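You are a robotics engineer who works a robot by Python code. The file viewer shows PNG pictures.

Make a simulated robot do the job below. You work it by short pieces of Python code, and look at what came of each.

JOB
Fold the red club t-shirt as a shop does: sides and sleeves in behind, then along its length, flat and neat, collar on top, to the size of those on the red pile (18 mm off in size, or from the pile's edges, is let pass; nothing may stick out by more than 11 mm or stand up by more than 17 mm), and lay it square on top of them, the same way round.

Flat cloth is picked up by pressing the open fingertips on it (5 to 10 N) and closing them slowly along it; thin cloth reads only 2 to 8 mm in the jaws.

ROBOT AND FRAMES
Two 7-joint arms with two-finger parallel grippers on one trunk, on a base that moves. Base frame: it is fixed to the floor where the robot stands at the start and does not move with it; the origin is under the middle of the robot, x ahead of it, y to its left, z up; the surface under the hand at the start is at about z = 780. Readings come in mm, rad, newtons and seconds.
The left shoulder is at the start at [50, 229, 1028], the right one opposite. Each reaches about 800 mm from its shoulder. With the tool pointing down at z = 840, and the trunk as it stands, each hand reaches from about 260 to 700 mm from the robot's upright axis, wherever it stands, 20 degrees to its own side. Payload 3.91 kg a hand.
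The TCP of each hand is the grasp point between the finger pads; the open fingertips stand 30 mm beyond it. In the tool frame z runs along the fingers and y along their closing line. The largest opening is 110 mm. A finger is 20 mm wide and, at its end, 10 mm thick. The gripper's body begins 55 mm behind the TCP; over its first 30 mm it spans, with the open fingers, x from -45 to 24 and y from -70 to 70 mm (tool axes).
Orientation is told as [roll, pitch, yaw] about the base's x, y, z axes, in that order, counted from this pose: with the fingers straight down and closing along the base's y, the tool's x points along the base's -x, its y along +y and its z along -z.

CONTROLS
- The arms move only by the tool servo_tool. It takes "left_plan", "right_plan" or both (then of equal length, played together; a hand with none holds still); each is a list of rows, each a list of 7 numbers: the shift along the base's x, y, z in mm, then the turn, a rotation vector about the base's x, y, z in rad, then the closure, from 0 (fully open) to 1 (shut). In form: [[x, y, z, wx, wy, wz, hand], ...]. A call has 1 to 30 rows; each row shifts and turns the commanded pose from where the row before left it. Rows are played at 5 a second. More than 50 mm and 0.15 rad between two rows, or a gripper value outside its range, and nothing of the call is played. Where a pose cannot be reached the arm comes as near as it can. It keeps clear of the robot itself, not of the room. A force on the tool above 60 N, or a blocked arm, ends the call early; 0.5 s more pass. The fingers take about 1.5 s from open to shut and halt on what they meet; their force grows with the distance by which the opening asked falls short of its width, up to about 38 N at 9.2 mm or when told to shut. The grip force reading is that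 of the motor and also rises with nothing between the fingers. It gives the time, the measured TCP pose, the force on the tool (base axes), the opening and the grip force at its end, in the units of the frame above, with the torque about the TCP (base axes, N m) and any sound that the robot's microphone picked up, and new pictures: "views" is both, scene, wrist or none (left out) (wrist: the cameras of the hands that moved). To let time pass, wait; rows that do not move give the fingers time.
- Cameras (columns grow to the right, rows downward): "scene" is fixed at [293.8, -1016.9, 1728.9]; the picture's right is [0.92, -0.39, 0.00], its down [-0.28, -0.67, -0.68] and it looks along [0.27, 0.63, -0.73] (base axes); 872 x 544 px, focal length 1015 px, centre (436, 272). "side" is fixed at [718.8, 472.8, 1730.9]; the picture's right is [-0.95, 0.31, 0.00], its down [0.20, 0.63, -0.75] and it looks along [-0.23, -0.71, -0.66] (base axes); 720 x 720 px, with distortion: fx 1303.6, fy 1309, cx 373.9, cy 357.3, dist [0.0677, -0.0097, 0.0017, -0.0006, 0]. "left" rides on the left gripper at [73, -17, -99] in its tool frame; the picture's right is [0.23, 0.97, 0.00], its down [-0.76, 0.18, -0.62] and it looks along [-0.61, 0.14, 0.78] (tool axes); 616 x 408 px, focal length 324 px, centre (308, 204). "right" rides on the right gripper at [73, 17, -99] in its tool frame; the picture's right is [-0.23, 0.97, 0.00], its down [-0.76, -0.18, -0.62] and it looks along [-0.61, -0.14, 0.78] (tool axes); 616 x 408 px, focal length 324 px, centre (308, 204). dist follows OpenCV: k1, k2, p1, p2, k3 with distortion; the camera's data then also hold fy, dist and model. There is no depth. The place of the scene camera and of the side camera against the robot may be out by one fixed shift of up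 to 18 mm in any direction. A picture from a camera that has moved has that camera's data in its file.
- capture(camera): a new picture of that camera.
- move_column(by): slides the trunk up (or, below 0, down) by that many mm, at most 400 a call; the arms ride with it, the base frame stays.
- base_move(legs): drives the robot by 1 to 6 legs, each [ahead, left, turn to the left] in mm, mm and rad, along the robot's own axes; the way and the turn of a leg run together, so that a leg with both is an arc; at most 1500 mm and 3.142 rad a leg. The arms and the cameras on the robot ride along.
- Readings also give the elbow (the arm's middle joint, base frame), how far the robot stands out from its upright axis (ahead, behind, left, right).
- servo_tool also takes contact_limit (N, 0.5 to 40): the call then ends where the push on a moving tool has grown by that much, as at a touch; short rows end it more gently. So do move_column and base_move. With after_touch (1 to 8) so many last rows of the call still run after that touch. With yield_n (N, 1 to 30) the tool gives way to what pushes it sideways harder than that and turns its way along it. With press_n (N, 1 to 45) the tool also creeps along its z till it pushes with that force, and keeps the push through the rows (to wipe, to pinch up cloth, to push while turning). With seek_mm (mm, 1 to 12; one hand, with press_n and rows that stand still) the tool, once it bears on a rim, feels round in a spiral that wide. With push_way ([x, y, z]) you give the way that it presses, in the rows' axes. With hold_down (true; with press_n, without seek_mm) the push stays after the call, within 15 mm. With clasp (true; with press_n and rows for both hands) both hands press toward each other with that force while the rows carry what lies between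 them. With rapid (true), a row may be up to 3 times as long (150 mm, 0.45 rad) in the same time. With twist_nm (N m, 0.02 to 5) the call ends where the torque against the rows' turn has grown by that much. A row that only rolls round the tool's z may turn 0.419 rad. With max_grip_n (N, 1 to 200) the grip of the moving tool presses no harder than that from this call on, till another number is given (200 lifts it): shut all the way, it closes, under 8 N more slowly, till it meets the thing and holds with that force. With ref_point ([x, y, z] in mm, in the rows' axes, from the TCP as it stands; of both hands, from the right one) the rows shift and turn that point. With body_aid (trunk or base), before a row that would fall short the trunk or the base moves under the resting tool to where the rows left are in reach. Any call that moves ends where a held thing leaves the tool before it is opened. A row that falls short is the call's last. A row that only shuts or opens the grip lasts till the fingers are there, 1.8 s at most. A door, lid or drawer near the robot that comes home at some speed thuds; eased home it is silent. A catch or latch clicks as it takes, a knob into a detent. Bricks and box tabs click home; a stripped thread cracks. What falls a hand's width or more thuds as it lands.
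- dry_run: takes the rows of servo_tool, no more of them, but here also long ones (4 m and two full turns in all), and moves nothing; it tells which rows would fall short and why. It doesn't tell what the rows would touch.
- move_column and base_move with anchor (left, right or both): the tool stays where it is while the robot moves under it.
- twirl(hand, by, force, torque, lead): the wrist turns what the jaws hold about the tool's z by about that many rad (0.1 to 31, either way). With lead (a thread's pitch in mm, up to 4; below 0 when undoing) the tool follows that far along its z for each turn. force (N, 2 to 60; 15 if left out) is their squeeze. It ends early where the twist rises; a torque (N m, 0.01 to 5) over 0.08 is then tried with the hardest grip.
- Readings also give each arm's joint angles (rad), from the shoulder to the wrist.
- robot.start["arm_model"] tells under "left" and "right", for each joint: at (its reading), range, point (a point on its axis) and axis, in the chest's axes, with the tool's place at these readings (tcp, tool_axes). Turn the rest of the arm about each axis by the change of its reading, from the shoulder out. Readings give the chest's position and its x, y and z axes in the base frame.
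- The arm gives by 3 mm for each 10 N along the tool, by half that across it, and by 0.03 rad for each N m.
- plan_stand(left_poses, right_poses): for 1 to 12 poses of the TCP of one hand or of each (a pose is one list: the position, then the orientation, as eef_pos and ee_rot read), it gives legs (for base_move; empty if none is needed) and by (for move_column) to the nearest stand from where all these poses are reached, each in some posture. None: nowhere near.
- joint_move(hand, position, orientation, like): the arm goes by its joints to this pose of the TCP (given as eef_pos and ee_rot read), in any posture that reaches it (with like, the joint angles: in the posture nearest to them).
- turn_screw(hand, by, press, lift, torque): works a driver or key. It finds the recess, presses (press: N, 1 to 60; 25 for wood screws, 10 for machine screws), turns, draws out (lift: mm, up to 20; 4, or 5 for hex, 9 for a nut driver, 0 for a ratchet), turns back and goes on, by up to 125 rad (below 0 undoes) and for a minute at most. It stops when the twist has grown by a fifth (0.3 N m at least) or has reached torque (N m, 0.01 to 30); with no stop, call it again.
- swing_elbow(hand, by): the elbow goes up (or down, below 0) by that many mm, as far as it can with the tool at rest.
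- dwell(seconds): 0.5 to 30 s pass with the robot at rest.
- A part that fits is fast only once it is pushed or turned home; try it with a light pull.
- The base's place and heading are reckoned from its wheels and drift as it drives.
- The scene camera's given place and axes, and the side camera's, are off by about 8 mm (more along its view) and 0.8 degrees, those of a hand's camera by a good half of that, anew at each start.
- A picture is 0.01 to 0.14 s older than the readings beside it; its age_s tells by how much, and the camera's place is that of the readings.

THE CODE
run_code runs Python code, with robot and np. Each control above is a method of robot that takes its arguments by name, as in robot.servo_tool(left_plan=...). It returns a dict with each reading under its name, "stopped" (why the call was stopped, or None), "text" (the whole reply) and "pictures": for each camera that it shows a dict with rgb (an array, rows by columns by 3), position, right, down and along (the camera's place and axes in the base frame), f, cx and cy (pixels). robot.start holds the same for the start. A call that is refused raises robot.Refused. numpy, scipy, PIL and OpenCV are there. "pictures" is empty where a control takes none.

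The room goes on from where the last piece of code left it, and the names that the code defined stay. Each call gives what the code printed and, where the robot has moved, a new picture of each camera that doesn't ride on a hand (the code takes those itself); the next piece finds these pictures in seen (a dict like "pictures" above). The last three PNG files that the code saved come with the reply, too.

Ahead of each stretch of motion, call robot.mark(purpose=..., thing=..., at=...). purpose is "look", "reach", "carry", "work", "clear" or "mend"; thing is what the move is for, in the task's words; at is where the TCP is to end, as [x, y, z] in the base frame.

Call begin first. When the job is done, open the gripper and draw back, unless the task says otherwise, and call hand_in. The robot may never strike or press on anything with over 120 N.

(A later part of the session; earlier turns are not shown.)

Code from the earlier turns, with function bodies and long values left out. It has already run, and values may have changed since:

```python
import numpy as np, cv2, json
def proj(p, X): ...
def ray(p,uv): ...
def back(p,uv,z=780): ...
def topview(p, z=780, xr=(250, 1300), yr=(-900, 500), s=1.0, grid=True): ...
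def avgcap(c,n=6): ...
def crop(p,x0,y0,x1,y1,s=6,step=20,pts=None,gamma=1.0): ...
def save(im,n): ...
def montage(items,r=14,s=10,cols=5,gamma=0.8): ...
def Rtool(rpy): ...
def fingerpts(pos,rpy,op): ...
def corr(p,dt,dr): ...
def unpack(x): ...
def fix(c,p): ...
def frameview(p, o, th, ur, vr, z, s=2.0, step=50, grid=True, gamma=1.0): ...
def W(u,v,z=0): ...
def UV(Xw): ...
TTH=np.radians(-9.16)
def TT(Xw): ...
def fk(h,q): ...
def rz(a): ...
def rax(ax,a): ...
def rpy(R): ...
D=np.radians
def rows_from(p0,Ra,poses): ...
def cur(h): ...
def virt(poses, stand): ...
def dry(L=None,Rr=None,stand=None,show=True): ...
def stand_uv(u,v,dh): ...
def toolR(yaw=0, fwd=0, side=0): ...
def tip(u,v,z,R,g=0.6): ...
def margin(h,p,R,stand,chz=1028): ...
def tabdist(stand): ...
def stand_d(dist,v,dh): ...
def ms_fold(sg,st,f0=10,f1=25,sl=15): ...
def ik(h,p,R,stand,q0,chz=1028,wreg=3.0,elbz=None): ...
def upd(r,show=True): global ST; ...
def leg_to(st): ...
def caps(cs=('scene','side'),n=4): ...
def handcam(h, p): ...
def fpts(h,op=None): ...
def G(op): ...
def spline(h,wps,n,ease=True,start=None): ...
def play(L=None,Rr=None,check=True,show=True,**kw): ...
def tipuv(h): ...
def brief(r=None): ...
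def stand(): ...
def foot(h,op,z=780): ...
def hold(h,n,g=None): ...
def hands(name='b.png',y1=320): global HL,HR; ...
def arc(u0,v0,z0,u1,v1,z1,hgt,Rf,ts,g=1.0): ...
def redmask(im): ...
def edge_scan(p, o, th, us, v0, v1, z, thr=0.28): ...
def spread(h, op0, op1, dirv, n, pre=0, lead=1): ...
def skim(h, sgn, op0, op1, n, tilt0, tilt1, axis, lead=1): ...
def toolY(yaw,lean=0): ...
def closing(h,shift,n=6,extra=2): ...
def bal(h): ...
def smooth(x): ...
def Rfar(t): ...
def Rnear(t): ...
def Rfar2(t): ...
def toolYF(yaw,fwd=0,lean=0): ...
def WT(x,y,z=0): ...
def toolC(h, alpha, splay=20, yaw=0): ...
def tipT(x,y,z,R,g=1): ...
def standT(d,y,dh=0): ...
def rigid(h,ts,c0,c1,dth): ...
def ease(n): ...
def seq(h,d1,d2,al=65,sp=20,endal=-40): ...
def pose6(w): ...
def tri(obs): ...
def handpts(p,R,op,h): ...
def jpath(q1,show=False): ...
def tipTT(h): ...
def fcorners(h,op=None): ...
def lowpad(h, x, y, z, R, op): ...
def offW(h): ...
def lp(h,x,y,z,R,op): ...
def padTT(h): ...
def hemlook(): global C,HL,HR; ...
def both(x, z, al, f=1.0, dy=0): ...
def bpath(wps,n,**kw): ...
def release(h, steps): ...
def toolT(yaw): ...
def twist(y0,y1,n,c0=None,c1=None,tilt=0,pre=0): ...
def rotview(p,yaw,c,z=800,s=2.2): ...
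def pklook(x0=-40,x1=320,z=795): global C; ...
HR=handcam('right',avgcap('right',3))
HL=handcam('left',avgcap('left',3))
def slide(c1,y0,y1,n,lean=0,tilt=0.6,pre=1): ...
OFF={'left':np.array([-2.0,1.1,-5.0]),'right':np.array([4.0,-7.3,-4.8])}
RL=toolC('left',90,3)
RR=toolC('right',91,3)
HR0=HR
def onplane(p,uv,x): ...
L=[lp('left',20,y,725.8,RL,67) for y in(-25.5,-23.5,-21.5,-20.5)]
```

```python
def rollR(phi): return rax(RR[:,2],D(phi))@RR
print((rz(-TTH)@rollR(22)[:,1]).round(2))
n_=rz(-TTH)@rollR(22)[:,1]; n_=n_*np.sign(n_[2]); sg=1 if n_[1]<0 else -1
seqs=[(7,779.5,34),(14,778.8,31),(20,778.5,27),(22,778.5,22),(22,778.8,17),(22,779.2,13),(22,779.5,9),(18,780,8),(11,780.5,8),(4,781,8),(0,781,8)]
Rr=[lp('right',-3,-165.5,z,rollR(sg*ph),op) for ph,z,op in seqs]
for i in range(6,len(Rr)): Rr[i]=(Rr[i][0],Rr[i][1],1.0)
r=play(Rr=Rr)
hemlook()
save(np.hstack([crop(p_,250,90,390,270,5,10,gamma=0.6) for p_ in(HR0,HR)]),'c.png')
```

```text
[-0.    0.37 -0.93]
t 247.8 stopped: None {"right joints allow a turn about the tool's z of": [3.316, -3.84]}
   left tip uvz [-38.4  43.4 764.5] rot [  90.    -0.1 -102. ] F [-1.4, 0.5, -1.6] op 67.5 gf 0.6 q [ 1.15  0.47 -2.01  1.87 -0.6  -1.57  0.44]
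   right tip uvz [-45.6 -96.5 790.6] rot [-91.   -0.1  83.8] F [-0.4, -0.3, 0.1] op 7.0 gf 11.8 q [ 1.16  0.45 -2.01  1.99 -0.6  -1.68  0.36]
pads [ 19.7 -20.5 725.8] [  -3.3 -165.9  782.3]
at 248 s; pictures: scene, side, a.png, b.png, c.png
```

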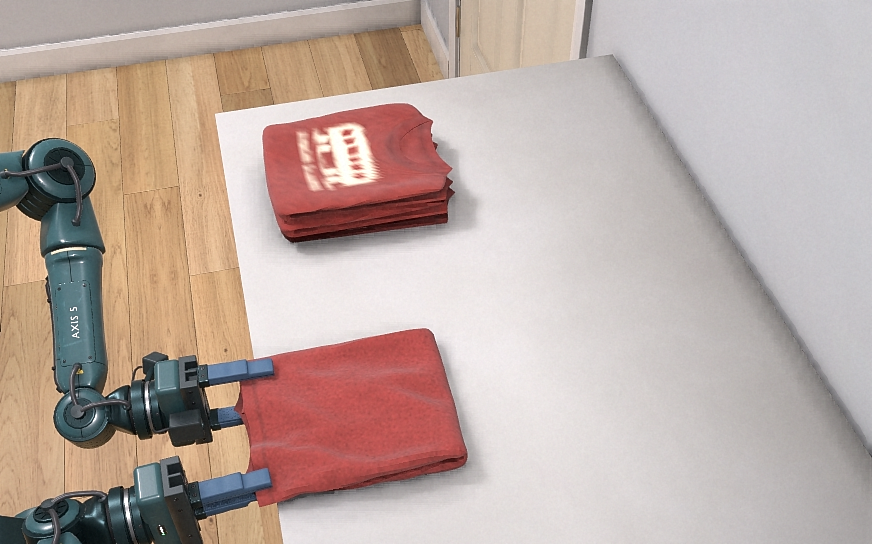

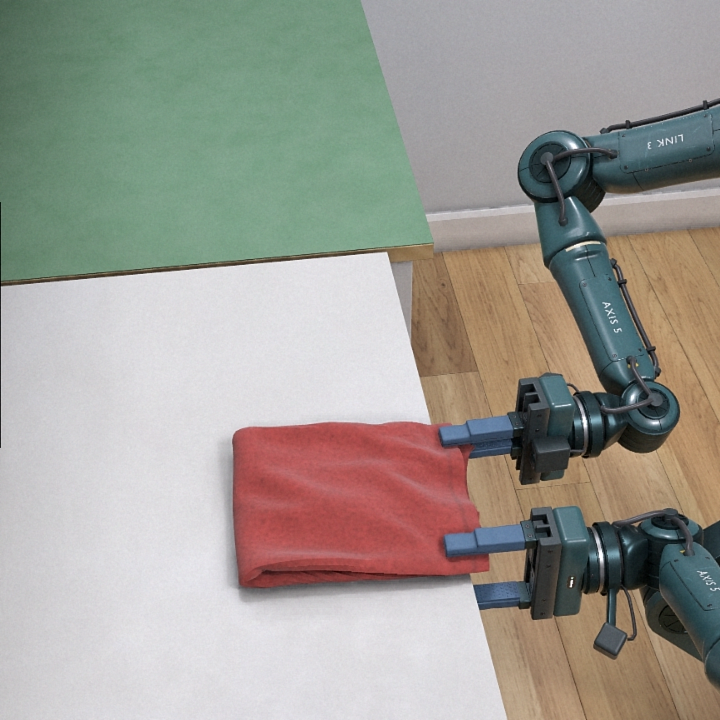

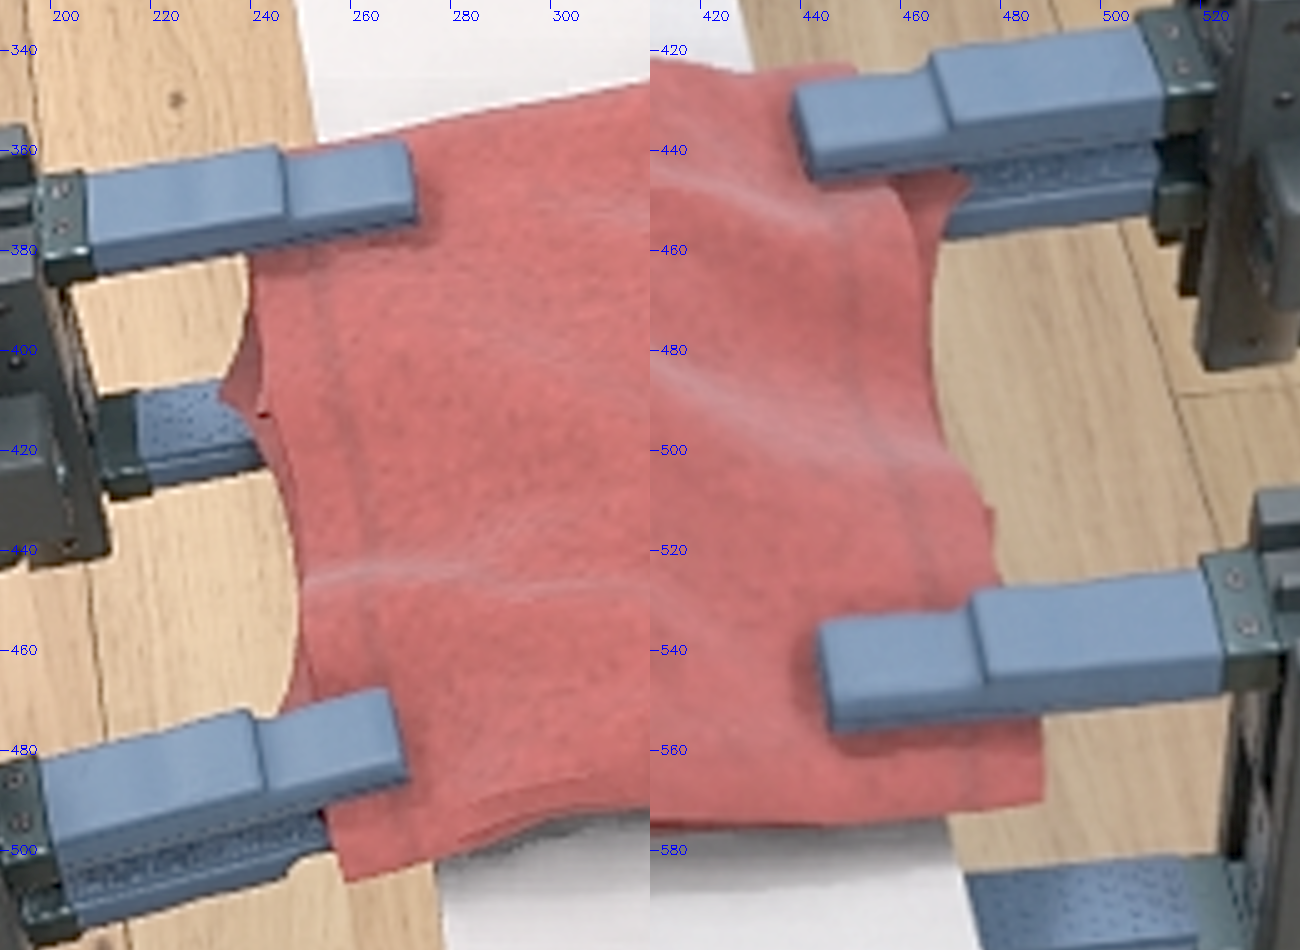

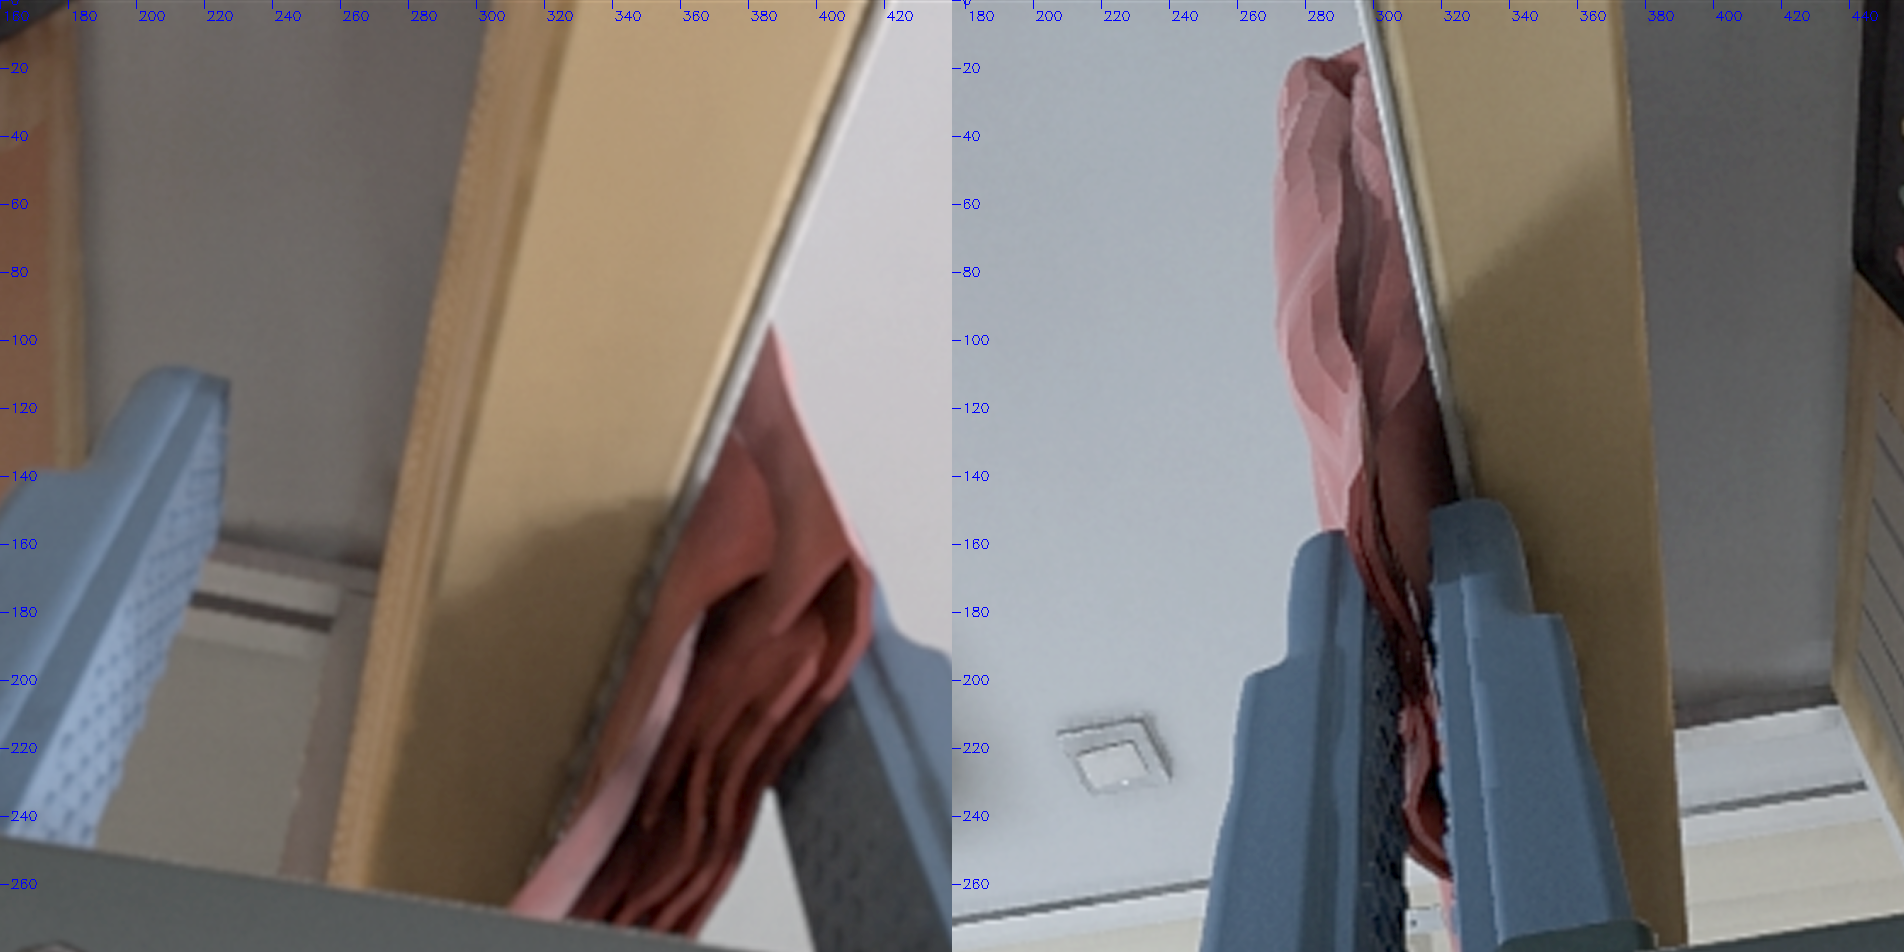

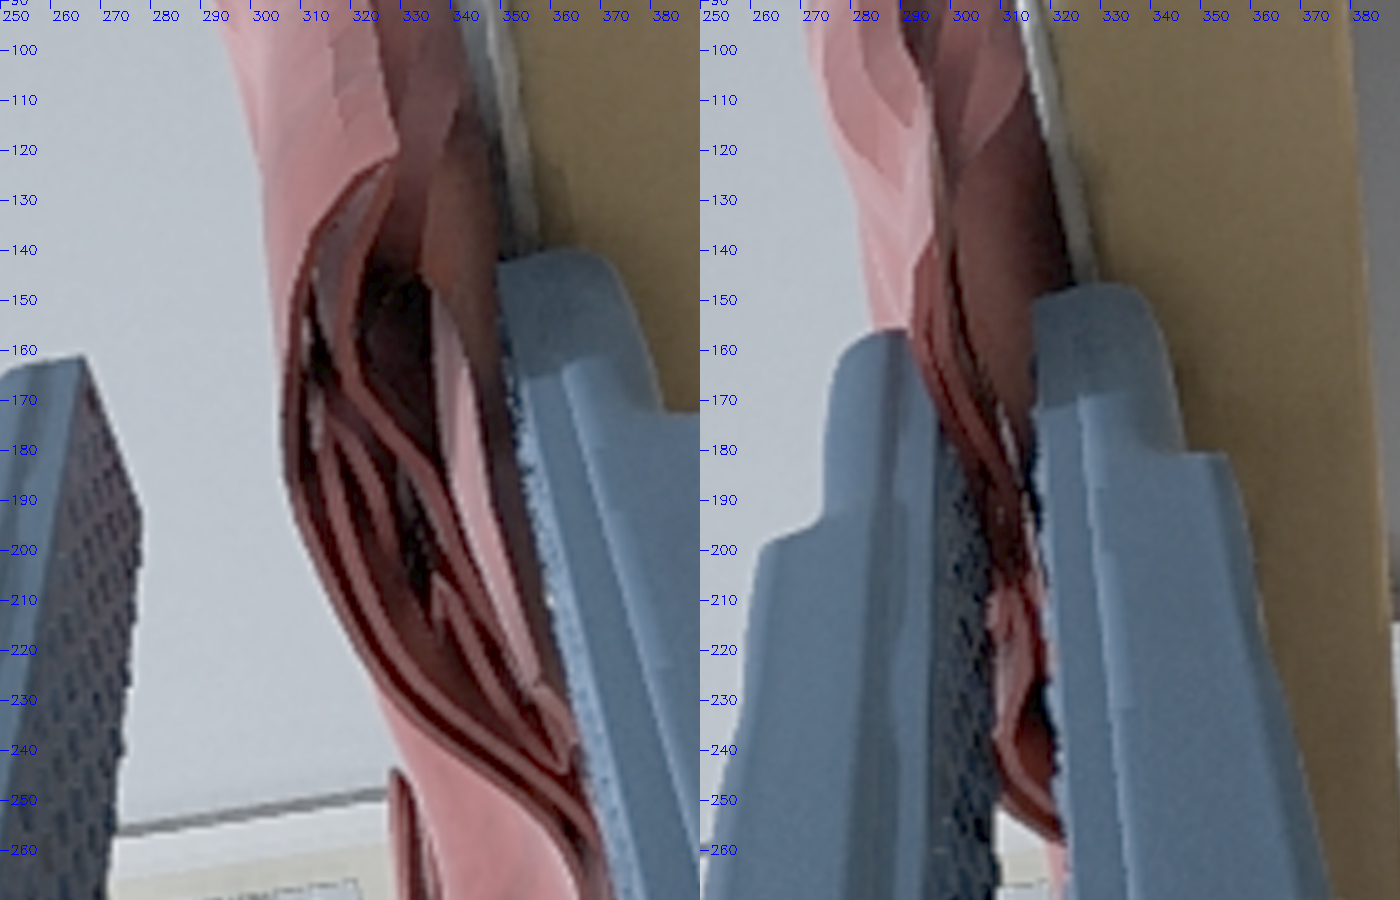

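```python
RL=toolC('left',91,3)
L=[lp('left',x,y,z,RL,op) for x,y,z,op in((20,-20.5,731,67),(18,-21,737,67),(10,-23,740,67),(1,-26,743,66),(-4,-28,749,63),(-4,-28.5,758,57),(-4,-28.5,767,50),(-4,-28.5,774,44),(-3.5,-28.5,779,38),(-3,-28.5,780.5,33))]
r=play(L=L)
hemlook()
```

```text
t 249.9 stopped: None {"left joints allow a turn about the tool's z of": [3.84, -3.491]}
   left tip uvz [-60.   31.7 802.4] rot [  90.8    0.2 -102. ] F [-1.2, 0.3, -1.0] op 33.0 gf 0.2 q [ 1.19  0.48 -1.99  2.01 -0.58 -1.66  0.35]
   right tip uvz [-45.3 -96.1 790.3] rot [-91.   -0.2  83.8] F [-0.4, -0.3, -0.2] op 7.0 gf 11.9 q [ 1.16  0.45 -2.01  1.98 -0.6  -1.68  0.37]
pads [ -3.3 -28.6 780.9] [  -3.  -165.5  782. ]
at 250 s; pictures: scene, side, a.png, b.png
```

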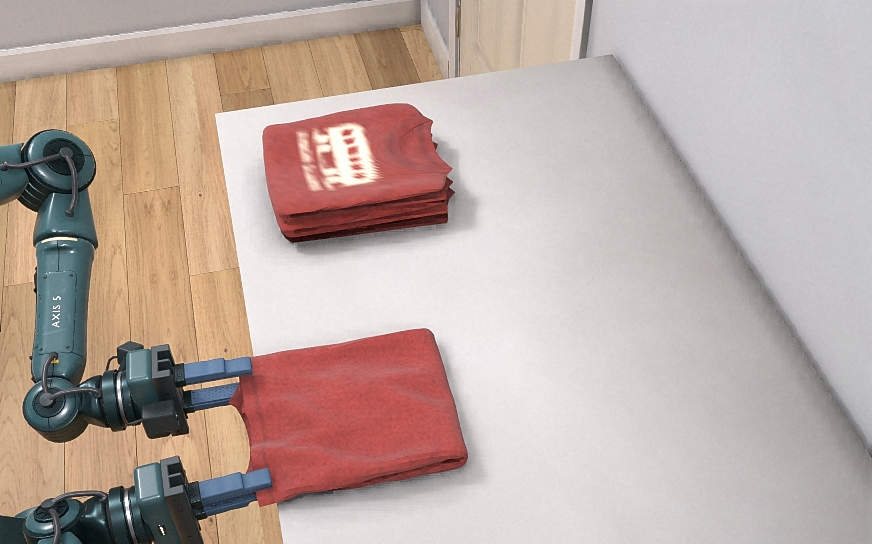

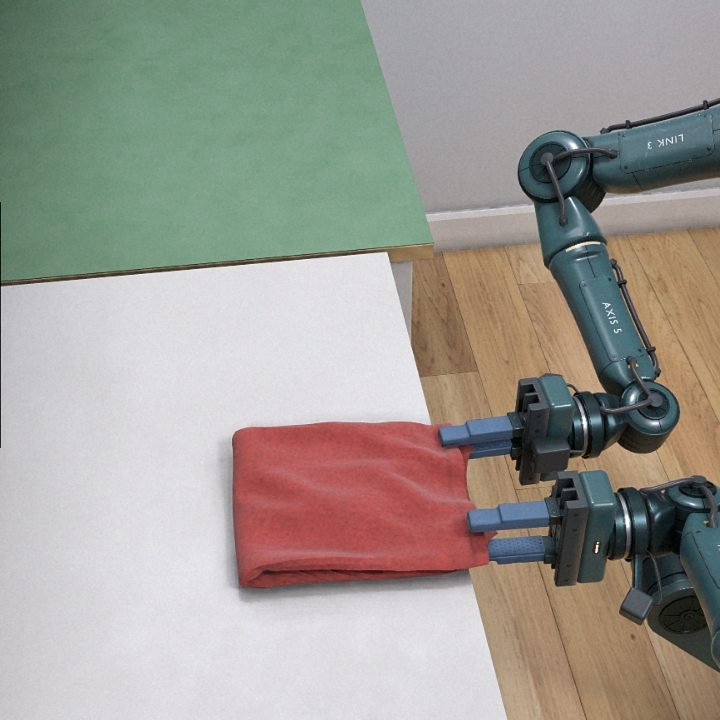

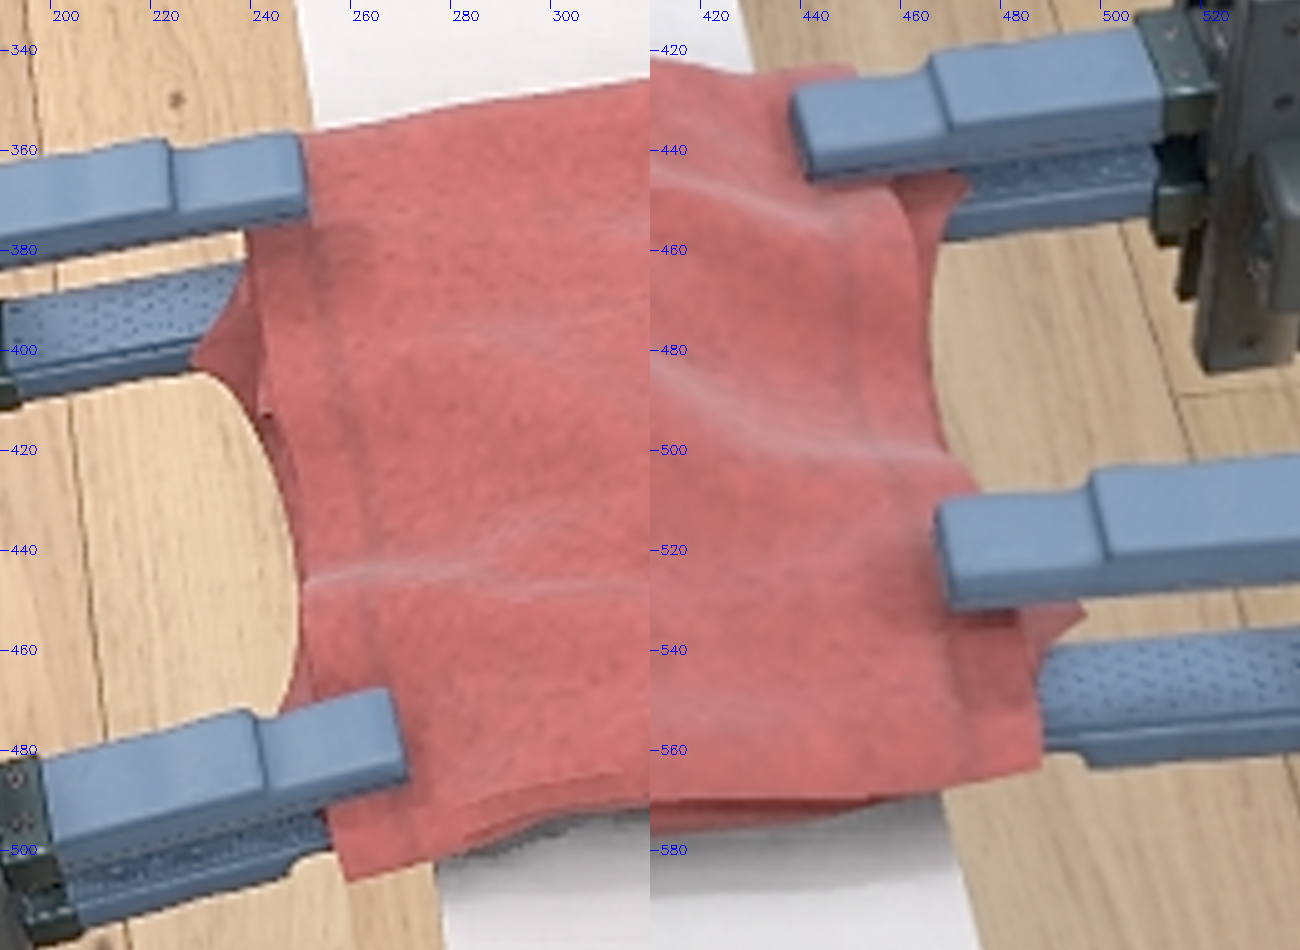

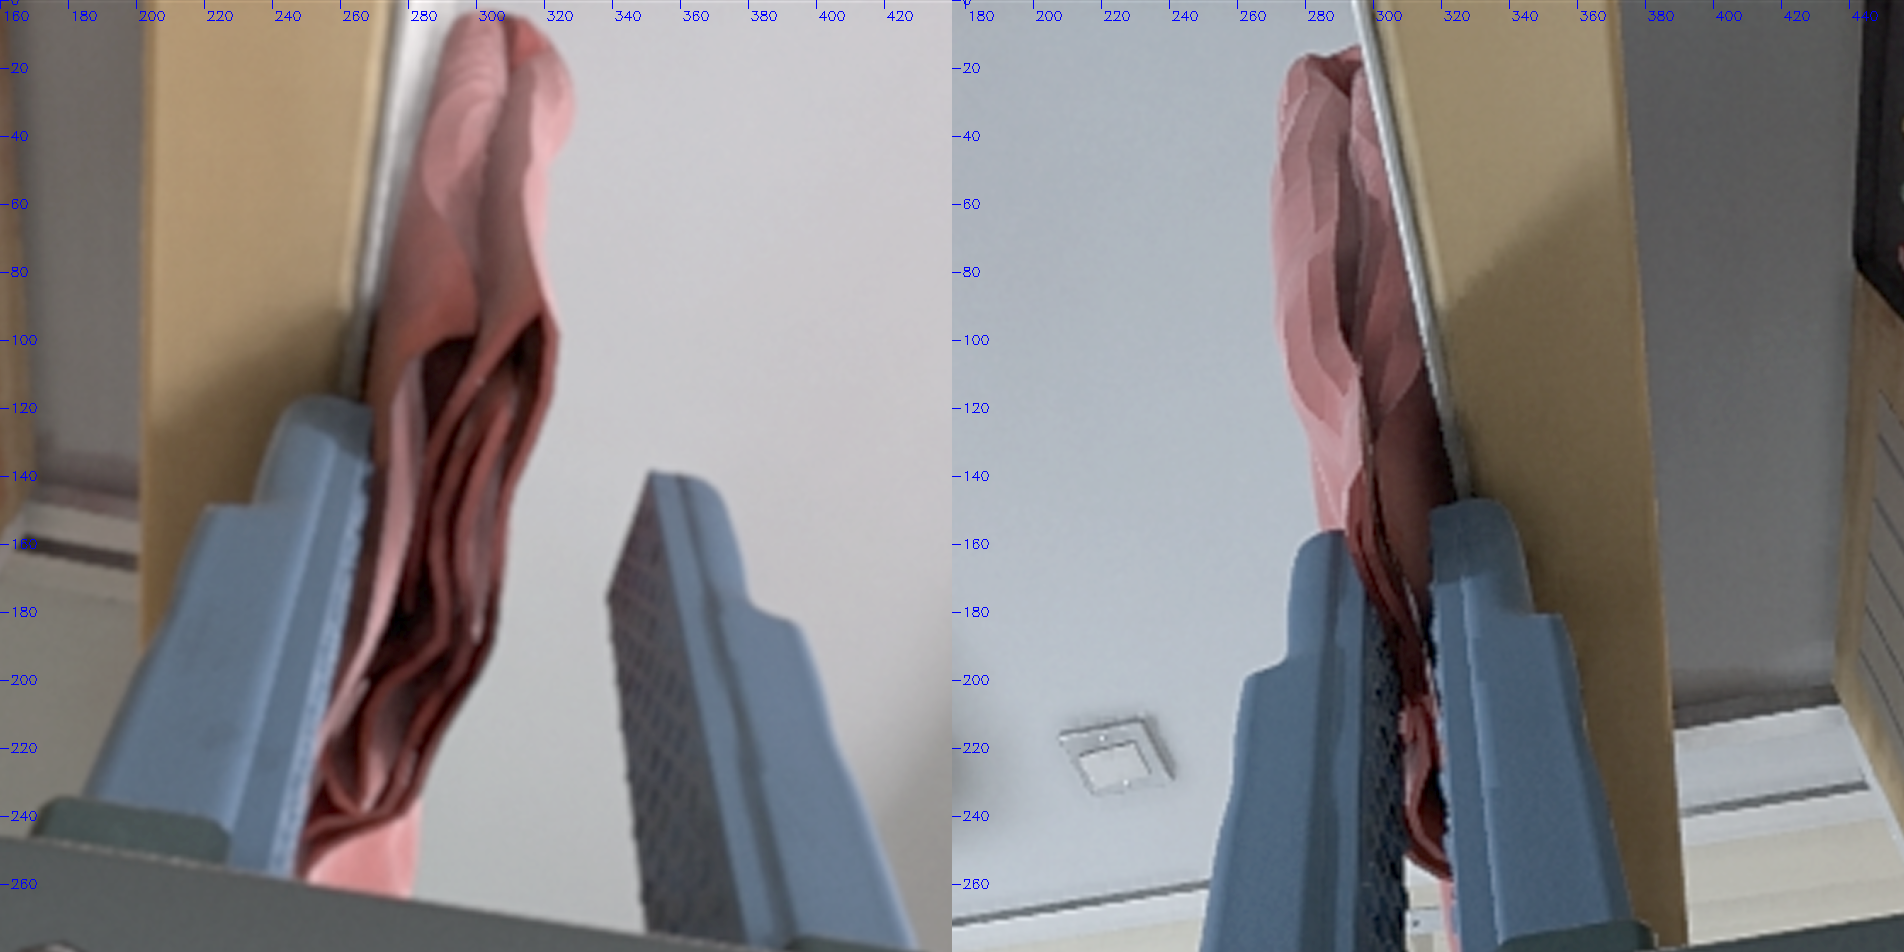

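```python
ops=(28,22,17,12,9,9,9)
L=[lp('left',-3,-28.5,780.8,RL,op) for op in ops]
for i in(4,5,6): L[i]=(L[i][0],L[i][1],1.0)
r=play(L=L)
hemlook()
YL,YR=tipTT('left')[1],tipTT('right')[1]; print(tipTT('left'),tipTT('right'))
def both(x,z,al,f=1.0,dy=0):
    oL,oR=OFF['left']*f,OFF['right']*f
    return tipT(x-oL[0],YL+dy,z-oL[2],toolC('left',al,3)),tipT(x-oR[0],YR+dy,z-oR[2],toolC('right',al,3))
lift=[(-3,815,68),(3,875,42),(10,945,22),(5,1005,8),(-60,1055,2),(-225,1080,0)]
L,Rr=bpath(lift,30); dry(L,Rr)
lay=[(62,1080,0),(62,1050,-2),(130,1025,-14),(200,975,-26),(250,915,-34),(268,872,-38)]
ws=[both(*w,dy=389) for w in lay]
r=robot.plan_stand(left_poses=[pose6(w[0]) for w in ws],right_poses=[pose6(w[1]) for w in ws]); print(r['text'])
```

```text
t 251.5 stopped: None {'left_mean force': [-0.95, 0.27, -1.1], 'right_mean force': [-0.41, -0.34, -0.09], "left joints allow a turn about the tool's z of": [3.84, -3.491]}
   left tip uvz [-59.5  32.  789.7] rot [  91.2    0.2 -102.6] F [-1.1, 0.3, -1.2] op 6.4 gf 16.8 q [ 1.17  0.48 -2.01  1.98 -0.61 -1.65  0.38]
   right tip uvz [-45.2 -96.2 790.3] rot [-91.   -0.2  83.8] F [-0.4, -0.3, -0.1] op 7.0 gf 12.3 q [ 1.16  0.45 -2.01  1.98 -0.6  -1.68  0.37]
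pads [ -2.8 -28.4 781.5] [  -3.  -165.6  782. ]
[ -0.91 -29.5  789.74] [  -7.03 -158.33  790.32]
every row is in reach
legs: None
by: None
at 252 s; pictures: scene, side, a.png, b.png
```

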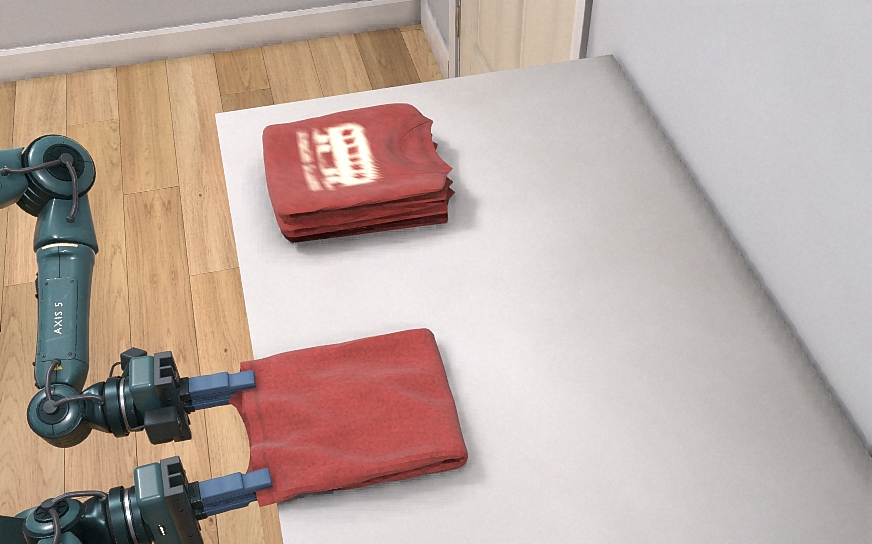

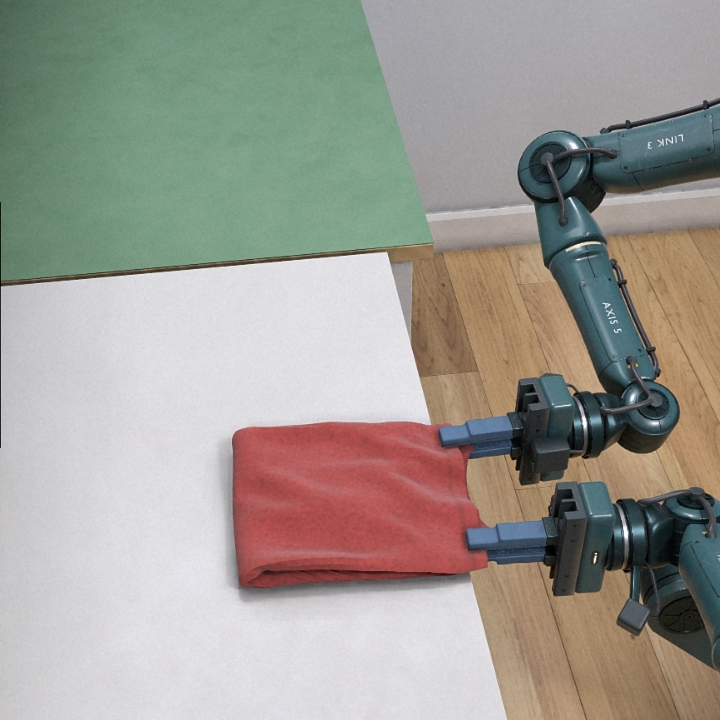

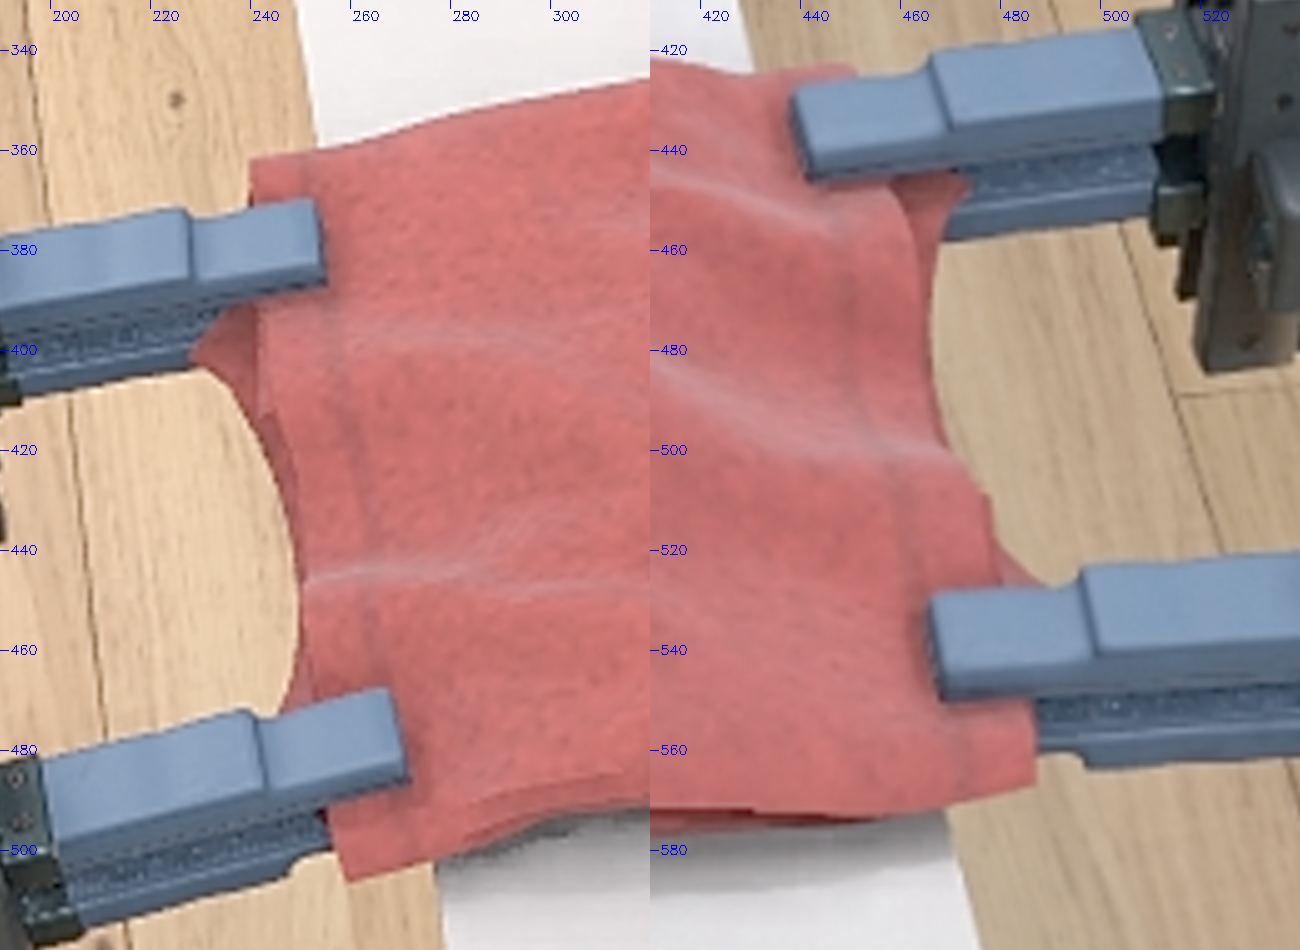

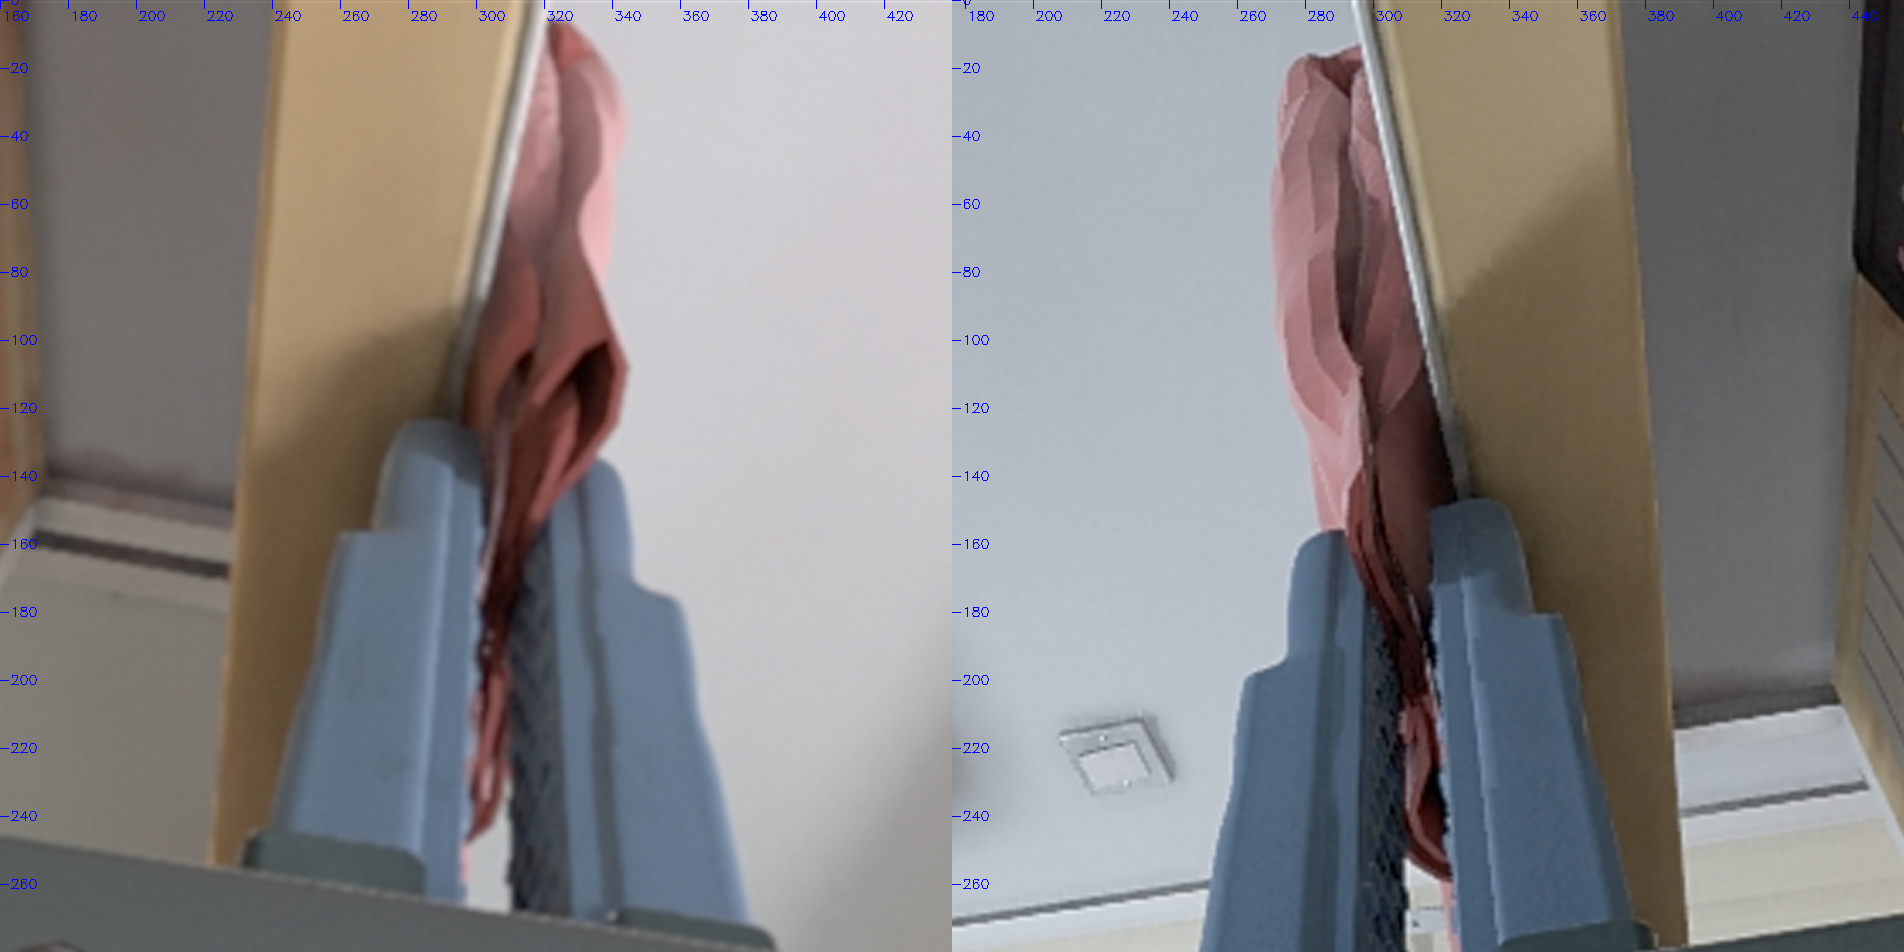

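```python
def test_stand(s,chz,lay,dy=389,verbose=False):
    res=[]
    for i,h in enumerate(('left','right')):
        q=np.array([2.4,.5,-1.6,2.0,2.3,-1.5,0.]); es=[]
        for w in lay:
            p,R,g=both(*w,dy=dy)[i]
            q,e,elb=ik(h,p,R,s,q,chz=chz,wreg=1.0); es.append((int(round(e)),round(float(q[3]),2),round(float(q[5]),2)))
        res.append(es)
    return res
for d,y,dh in((200,290,0),(205,225,8),(190,210,9),(175,190,11),(225,240,6)):
    for chz in(1028,1110):
        a=test_stand(standT(d,y,dh),chz,[lay[0],lay[2],lay[4],lay[5]]); print(d,y,dh,chz,'L',a[0],'R',a[1])
def ps_result(r):
    if r['legs'] is None: return None
    x,y,h=stand()
    for a,l,t in r['legs']:
        d_=np.array([a,l])
        if abs(t)>1e-6: d_=np.array([[np.sin(t),-(1-np.cos(t))],[1-np.cos(t),np.sin(t)]])/t@d_
        w=rz(h)@np.array([*d_,0]); x+=w[0]; y+=w[1]; h+=t
    return TT([x,y,0])[:2].round(),round(np.degrees(h-TTH),1),r['by']
for sub in([lay[5]],[lay[4]],[lay[3]],[lay[0]],[lay[0],lay[3]],[lay[0],lay[4]],[(262,872,-28)],[(262,872,-20),lay[0]]):
    ws=[both(*w,dy=389) for w in sub]
    r=robot.plan_stand(left_poses=[pose6(w[0]) for w in ws],right_poses=[pose6(w[1]) for w in ws]); print(sub,ps_result(r))
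```

```text
200 290 0 1028 L [(0, 1.93, -1.68), (0, 1.74, -1.72), (0, 1.03, -1.93), (0, 0.82, -1.97)] R [(0, 1.93, -1.67), (0, 1.74, -1.7), (0, 1.05, -1.91), (0, 0.85, -1.96)]
200 290 0 1110 L [(0, 2.15, -1.49), (0, 1.89, -1.54), (0, 1.07, -1.79), (0, 0.8, -1.85)] R [(0, 2.15, -1.47), (0, 1.9, -1.52), (0, 1.09, -1.77), (0, 0.83, -1.84)]
205 225 8 1028 L [(0, 1.92, -1.75), (0, 1.67, -1.8), (0, 0.84, -2.01), (0, 0.53, -2.01)] R [(0, 1.87, -1.62), (0, 1.72, -1.64), (0, 1.09, -1.84), (0, 0.91, -1.88)]
205 225 8 1110 L [(0, 2.13, -1.56), (0, 1.82, -1.61), (0, 0.88, -1.89), (0, 0.48, -1.99)] R [(0, 2.09, -1.42), (0, 1.87, -1.46), (0, 1.13, -1.7), (0, 0.89, -1.77)]
190 210 9 1028 L [(0, 1.96, -1.76), (0, 1.73, -1.8), (0, 0.95, -2.01), (0, 0.7, -2.01)] R [(0, 1.88, -1.6), (0, 1.75, -1.61), (0, 1.17, -1.79), (0, 1.01, -1.83)]
190 210 9 1110 L [(0, 2.18, -1.57), (0, 1.88, -1.62), (0, 0.99, -1.87), (0, 0.67, -1.94)] R [(0, 2.09, -1.4), (0, 1.9, -1.43), (0, 1.2, -1.66), (0, 0.99, -1.71)]
175 190 11 1028 L [(0, 1.99, -1.78), (0, 1.77, -1.81), (0, 1.02, -2.01), (0, 0.8, -2.01)] R [(0, 1.87, -1.58), (0, 1.77, -1.57), (0, 1.25, -1.74), (0, 1.1, -1.77)]
175 190 11 1110 L [(0, 2.21, -1.59), (0, 1.92, -1.63), (0, 1.06, -1.86), (0, 0.77, -1.92)] R [(0, 2.08, -1.37), (0, 1.92, -1.39), (0, 1.28, -1.6), (0, 1.08, -1.65)]
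225 240 6 1028 L [(0, 1.87, -1.74), (0, 1.61, -1.8), (0, 0.69, -2.01), (9, 0.46, -2.01)] R [(0, 1.84, -1.65), (0, 1.65, -1.68), (0, 0.93, -1.92), (0, 0.7, -1.97)]
225 240 6 1110 L [(0, 2.08, -1.55), (0, 1.76, -1.62), (0, 0.74, -1.93), (4, 0.22, -2.01)] R [(0, 2.05, -1.45), (0, 1.81, -1.5), (0, 0.97, -1.78), (0, 0.67, -1.86)]
[(268, 872, -38)] (array([-133.,  129.]), np.float64(0.1), 0.0)
[(250, 915, -34)] (array([-133.,  129.]), np.float64(0.1), 0.0)
[(200, 975, -26)] (array([-133.,  129.]), np.float64(0.1), 100.0)
[(62, 1080, 0)] (array([-283.,  129.]), np.float64(0.1), 100.0)
[(62, 1080, 0), (200, 975, -26)] (array([-133.,  129.]), np.float64(0.1), 100.0)
[(62, 1080, 0), (250, 915, -34)] (array([-133.,  129.]), np.float64(0.1), 100.0)
[(262, 872, -28)] (array([-133.,  129.]), np.float64(0.1), 0.0)
[(262, 872, -20), (62, 1080, 0)] (array([-133.,  129.]), np.float64(0.1), 100.0)
at 252 s; pictures: scene, side
```

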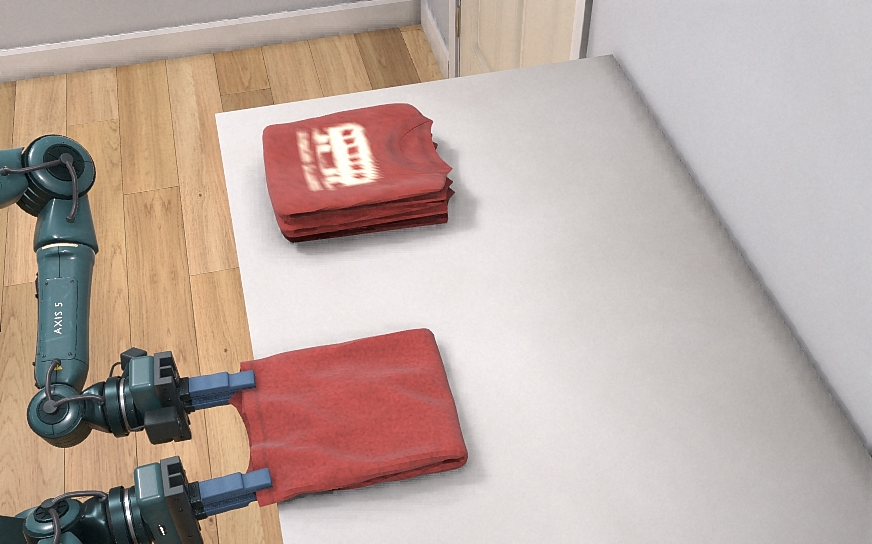

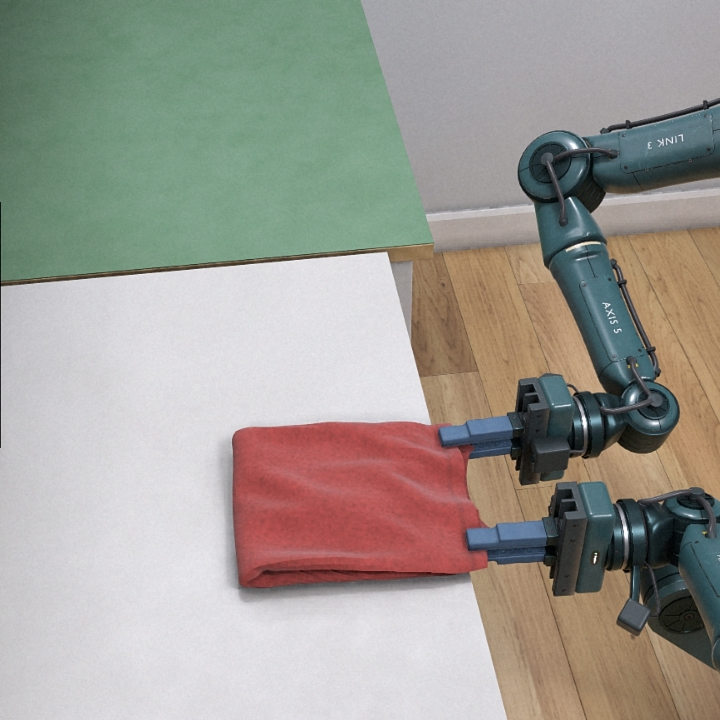

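```python
lay2=[(62,1078,0),(130,1025,-14),(250,915,-34),(268,872,-38),(300,890,-30)]
for d,y,dh in((185,205,0),(185,205,3),(175,195,2)):
    for chz in(1028,1110):
        a=test_stand(standT(d,y,dh),chz,lay2); print(d,y,dh,chz,'L',a[0],'R',a[1])
# probe the room with single easy poses
seen_=set()
for x in(250,330,400,470):
    for y in(500,560,620,700):
        w=tipT(x,y,900,toolT(0))
        r=robot.plan_stand(right_poses=[pose6(w)]); k=ps_result(r)
        if k: seen_.add((float(k[0][0]),float(k[0][1]),float(k[1])))
print(sorted(seen_))
```

```text
185 205 0 1028 L [(0, 2.07, -1.8), (0, 1.89, -1.81), (0, 1.25, -1.94), (0, 1.08, -1.96), (0, 1.01, -1.93)] R [(0, 1.78, -1.58), (0, 1.61, -1.62), (0, 0.92, -1.88), (0, 0.69, -1.94), (0, 0.58, -1.92)]
185 205 0 1110 L [(0, 2.31, -1.61), (0, 2.04, -1.63), (0, 1.28, -1.79), (0, 1.06, -1.83), (0, 1.03, -1.78)] R [(0, 1.99, -1.38), (0, 1.76, -1.44), (0, 0.96, -1.74), (0, 0.66, -1.83), (0, 0.61, -1.79)]
185 205 3 1028 L [(0, 2.04, -1.79), (0, 1.84, -1.81), (0, 1.17, -1.96), (0, 0.98, -1.99), (0, 0.91, -1.95)] R [(0, 1.81, -1.58), (0, 1.66, -1.61), (0, 1.02, -1.84), (0, 0.82, -1.89), (0, 0.73, -1.88)]
185 205 3 1110 L [(0, 2.27, -1.6), (0, 2.0, -1.62), (0, 1.2, -1.81), (0, 0.96, -1.86), (0, 0.93, -1.81)] R [(0, 2.03, -1.38), (0, 1.81, -1.43), (0, 1.05, -1.71), (0, 0.79, -1.78), (0, 0.76, -1.74)]
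175 195 2 1028 L [(0, 2.08, -1.81), (0, 1.9, -1.82), (0, 1.26, -1.95), (0, 1.1, -1.96), (0, 1.03, -1.93)] R [(0, 1.8, -1.57), (0, 1.65, -1.6), (0, 1.02, -1.83), (0, 0.83, -1.88), (0, 0.74, -1.86)]
175 195 2 1110 L [(0, 2.32, -1.62), (0, 2.06, -1.63), (0, 1.29, -1.79), (0, 1.08, -1.83), (0, 1.05, -1.78)] R [(0, 2.01, -1.37), (0, 1.8, -1.42), (0, 1.06, -1.69), (0, 0.8, -1.77), (0, 0.77, -1.73)]
[(-284.0, 354.0, 60.1), (-284.0, 429.0, 30.1), (-284.0, 429.0, 60.1), (-283.0, 279.0, 60.1), (-209.0, 729.0, 0.1), (-134.0, 804.0, 0.1), (-60.0, 879.0, 0.1), (-59.0, 804.0, 0.1)]
at 252 s; pictures: scene, side
```

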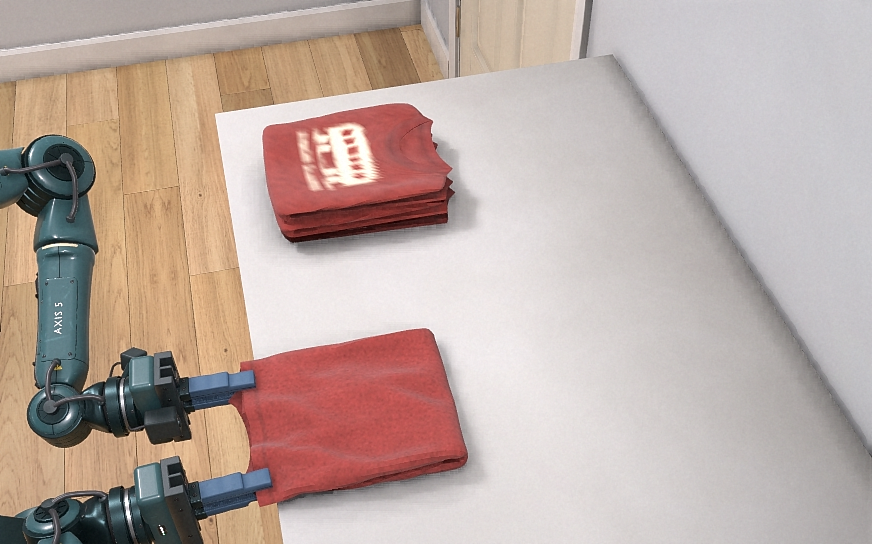

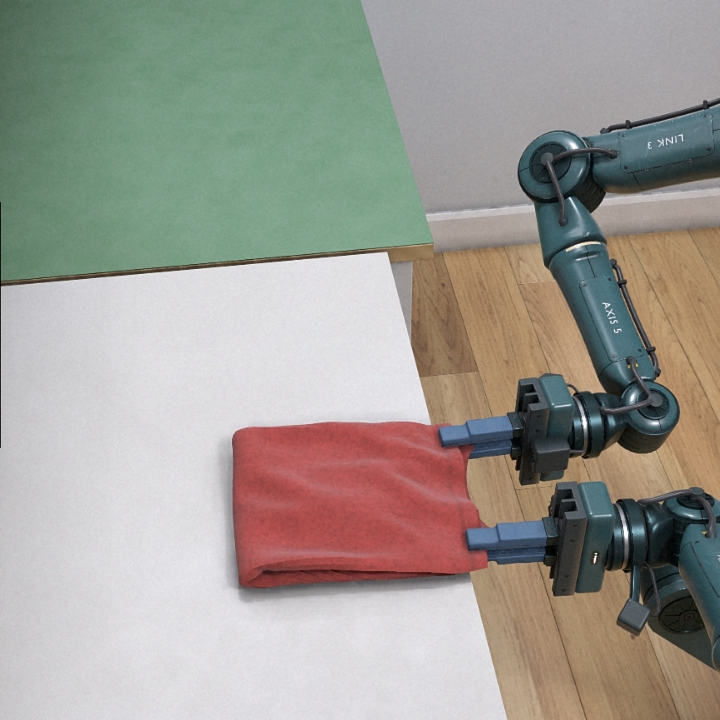

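```python
s3=standT(183,205,1.5)
def vpath(ws_list,s): 
    ws=[both(*w,dy=389) for w in ws_list]
    return virt([w[0] for w in ws],s),virt([w[1] for w in ws],s)
lift=[(-3,815,68),(3,875,42),(10,945,22),(5,1005,8),(-60,1055,2)]
ws=[both(*w) for w in lift]
VL,VR=vpath([(66,1078,0),(66,1050,-2),(130,1025,-14),(200,975,-26),(250,915,-34),(268,872,-38),(300,885,-34),(310,930,-20)],s3)
print(TT(VL[0][0]).round(),TT(VR[0][0]).round())
dry([w[0] for w in ws]+VL,[w[1] for w in ws]+VR)
```

```text
[-253.   53. 1113.] [-262.  -78. 1113.]
every row is in reach
at 252 s; pictures: scene, side
```

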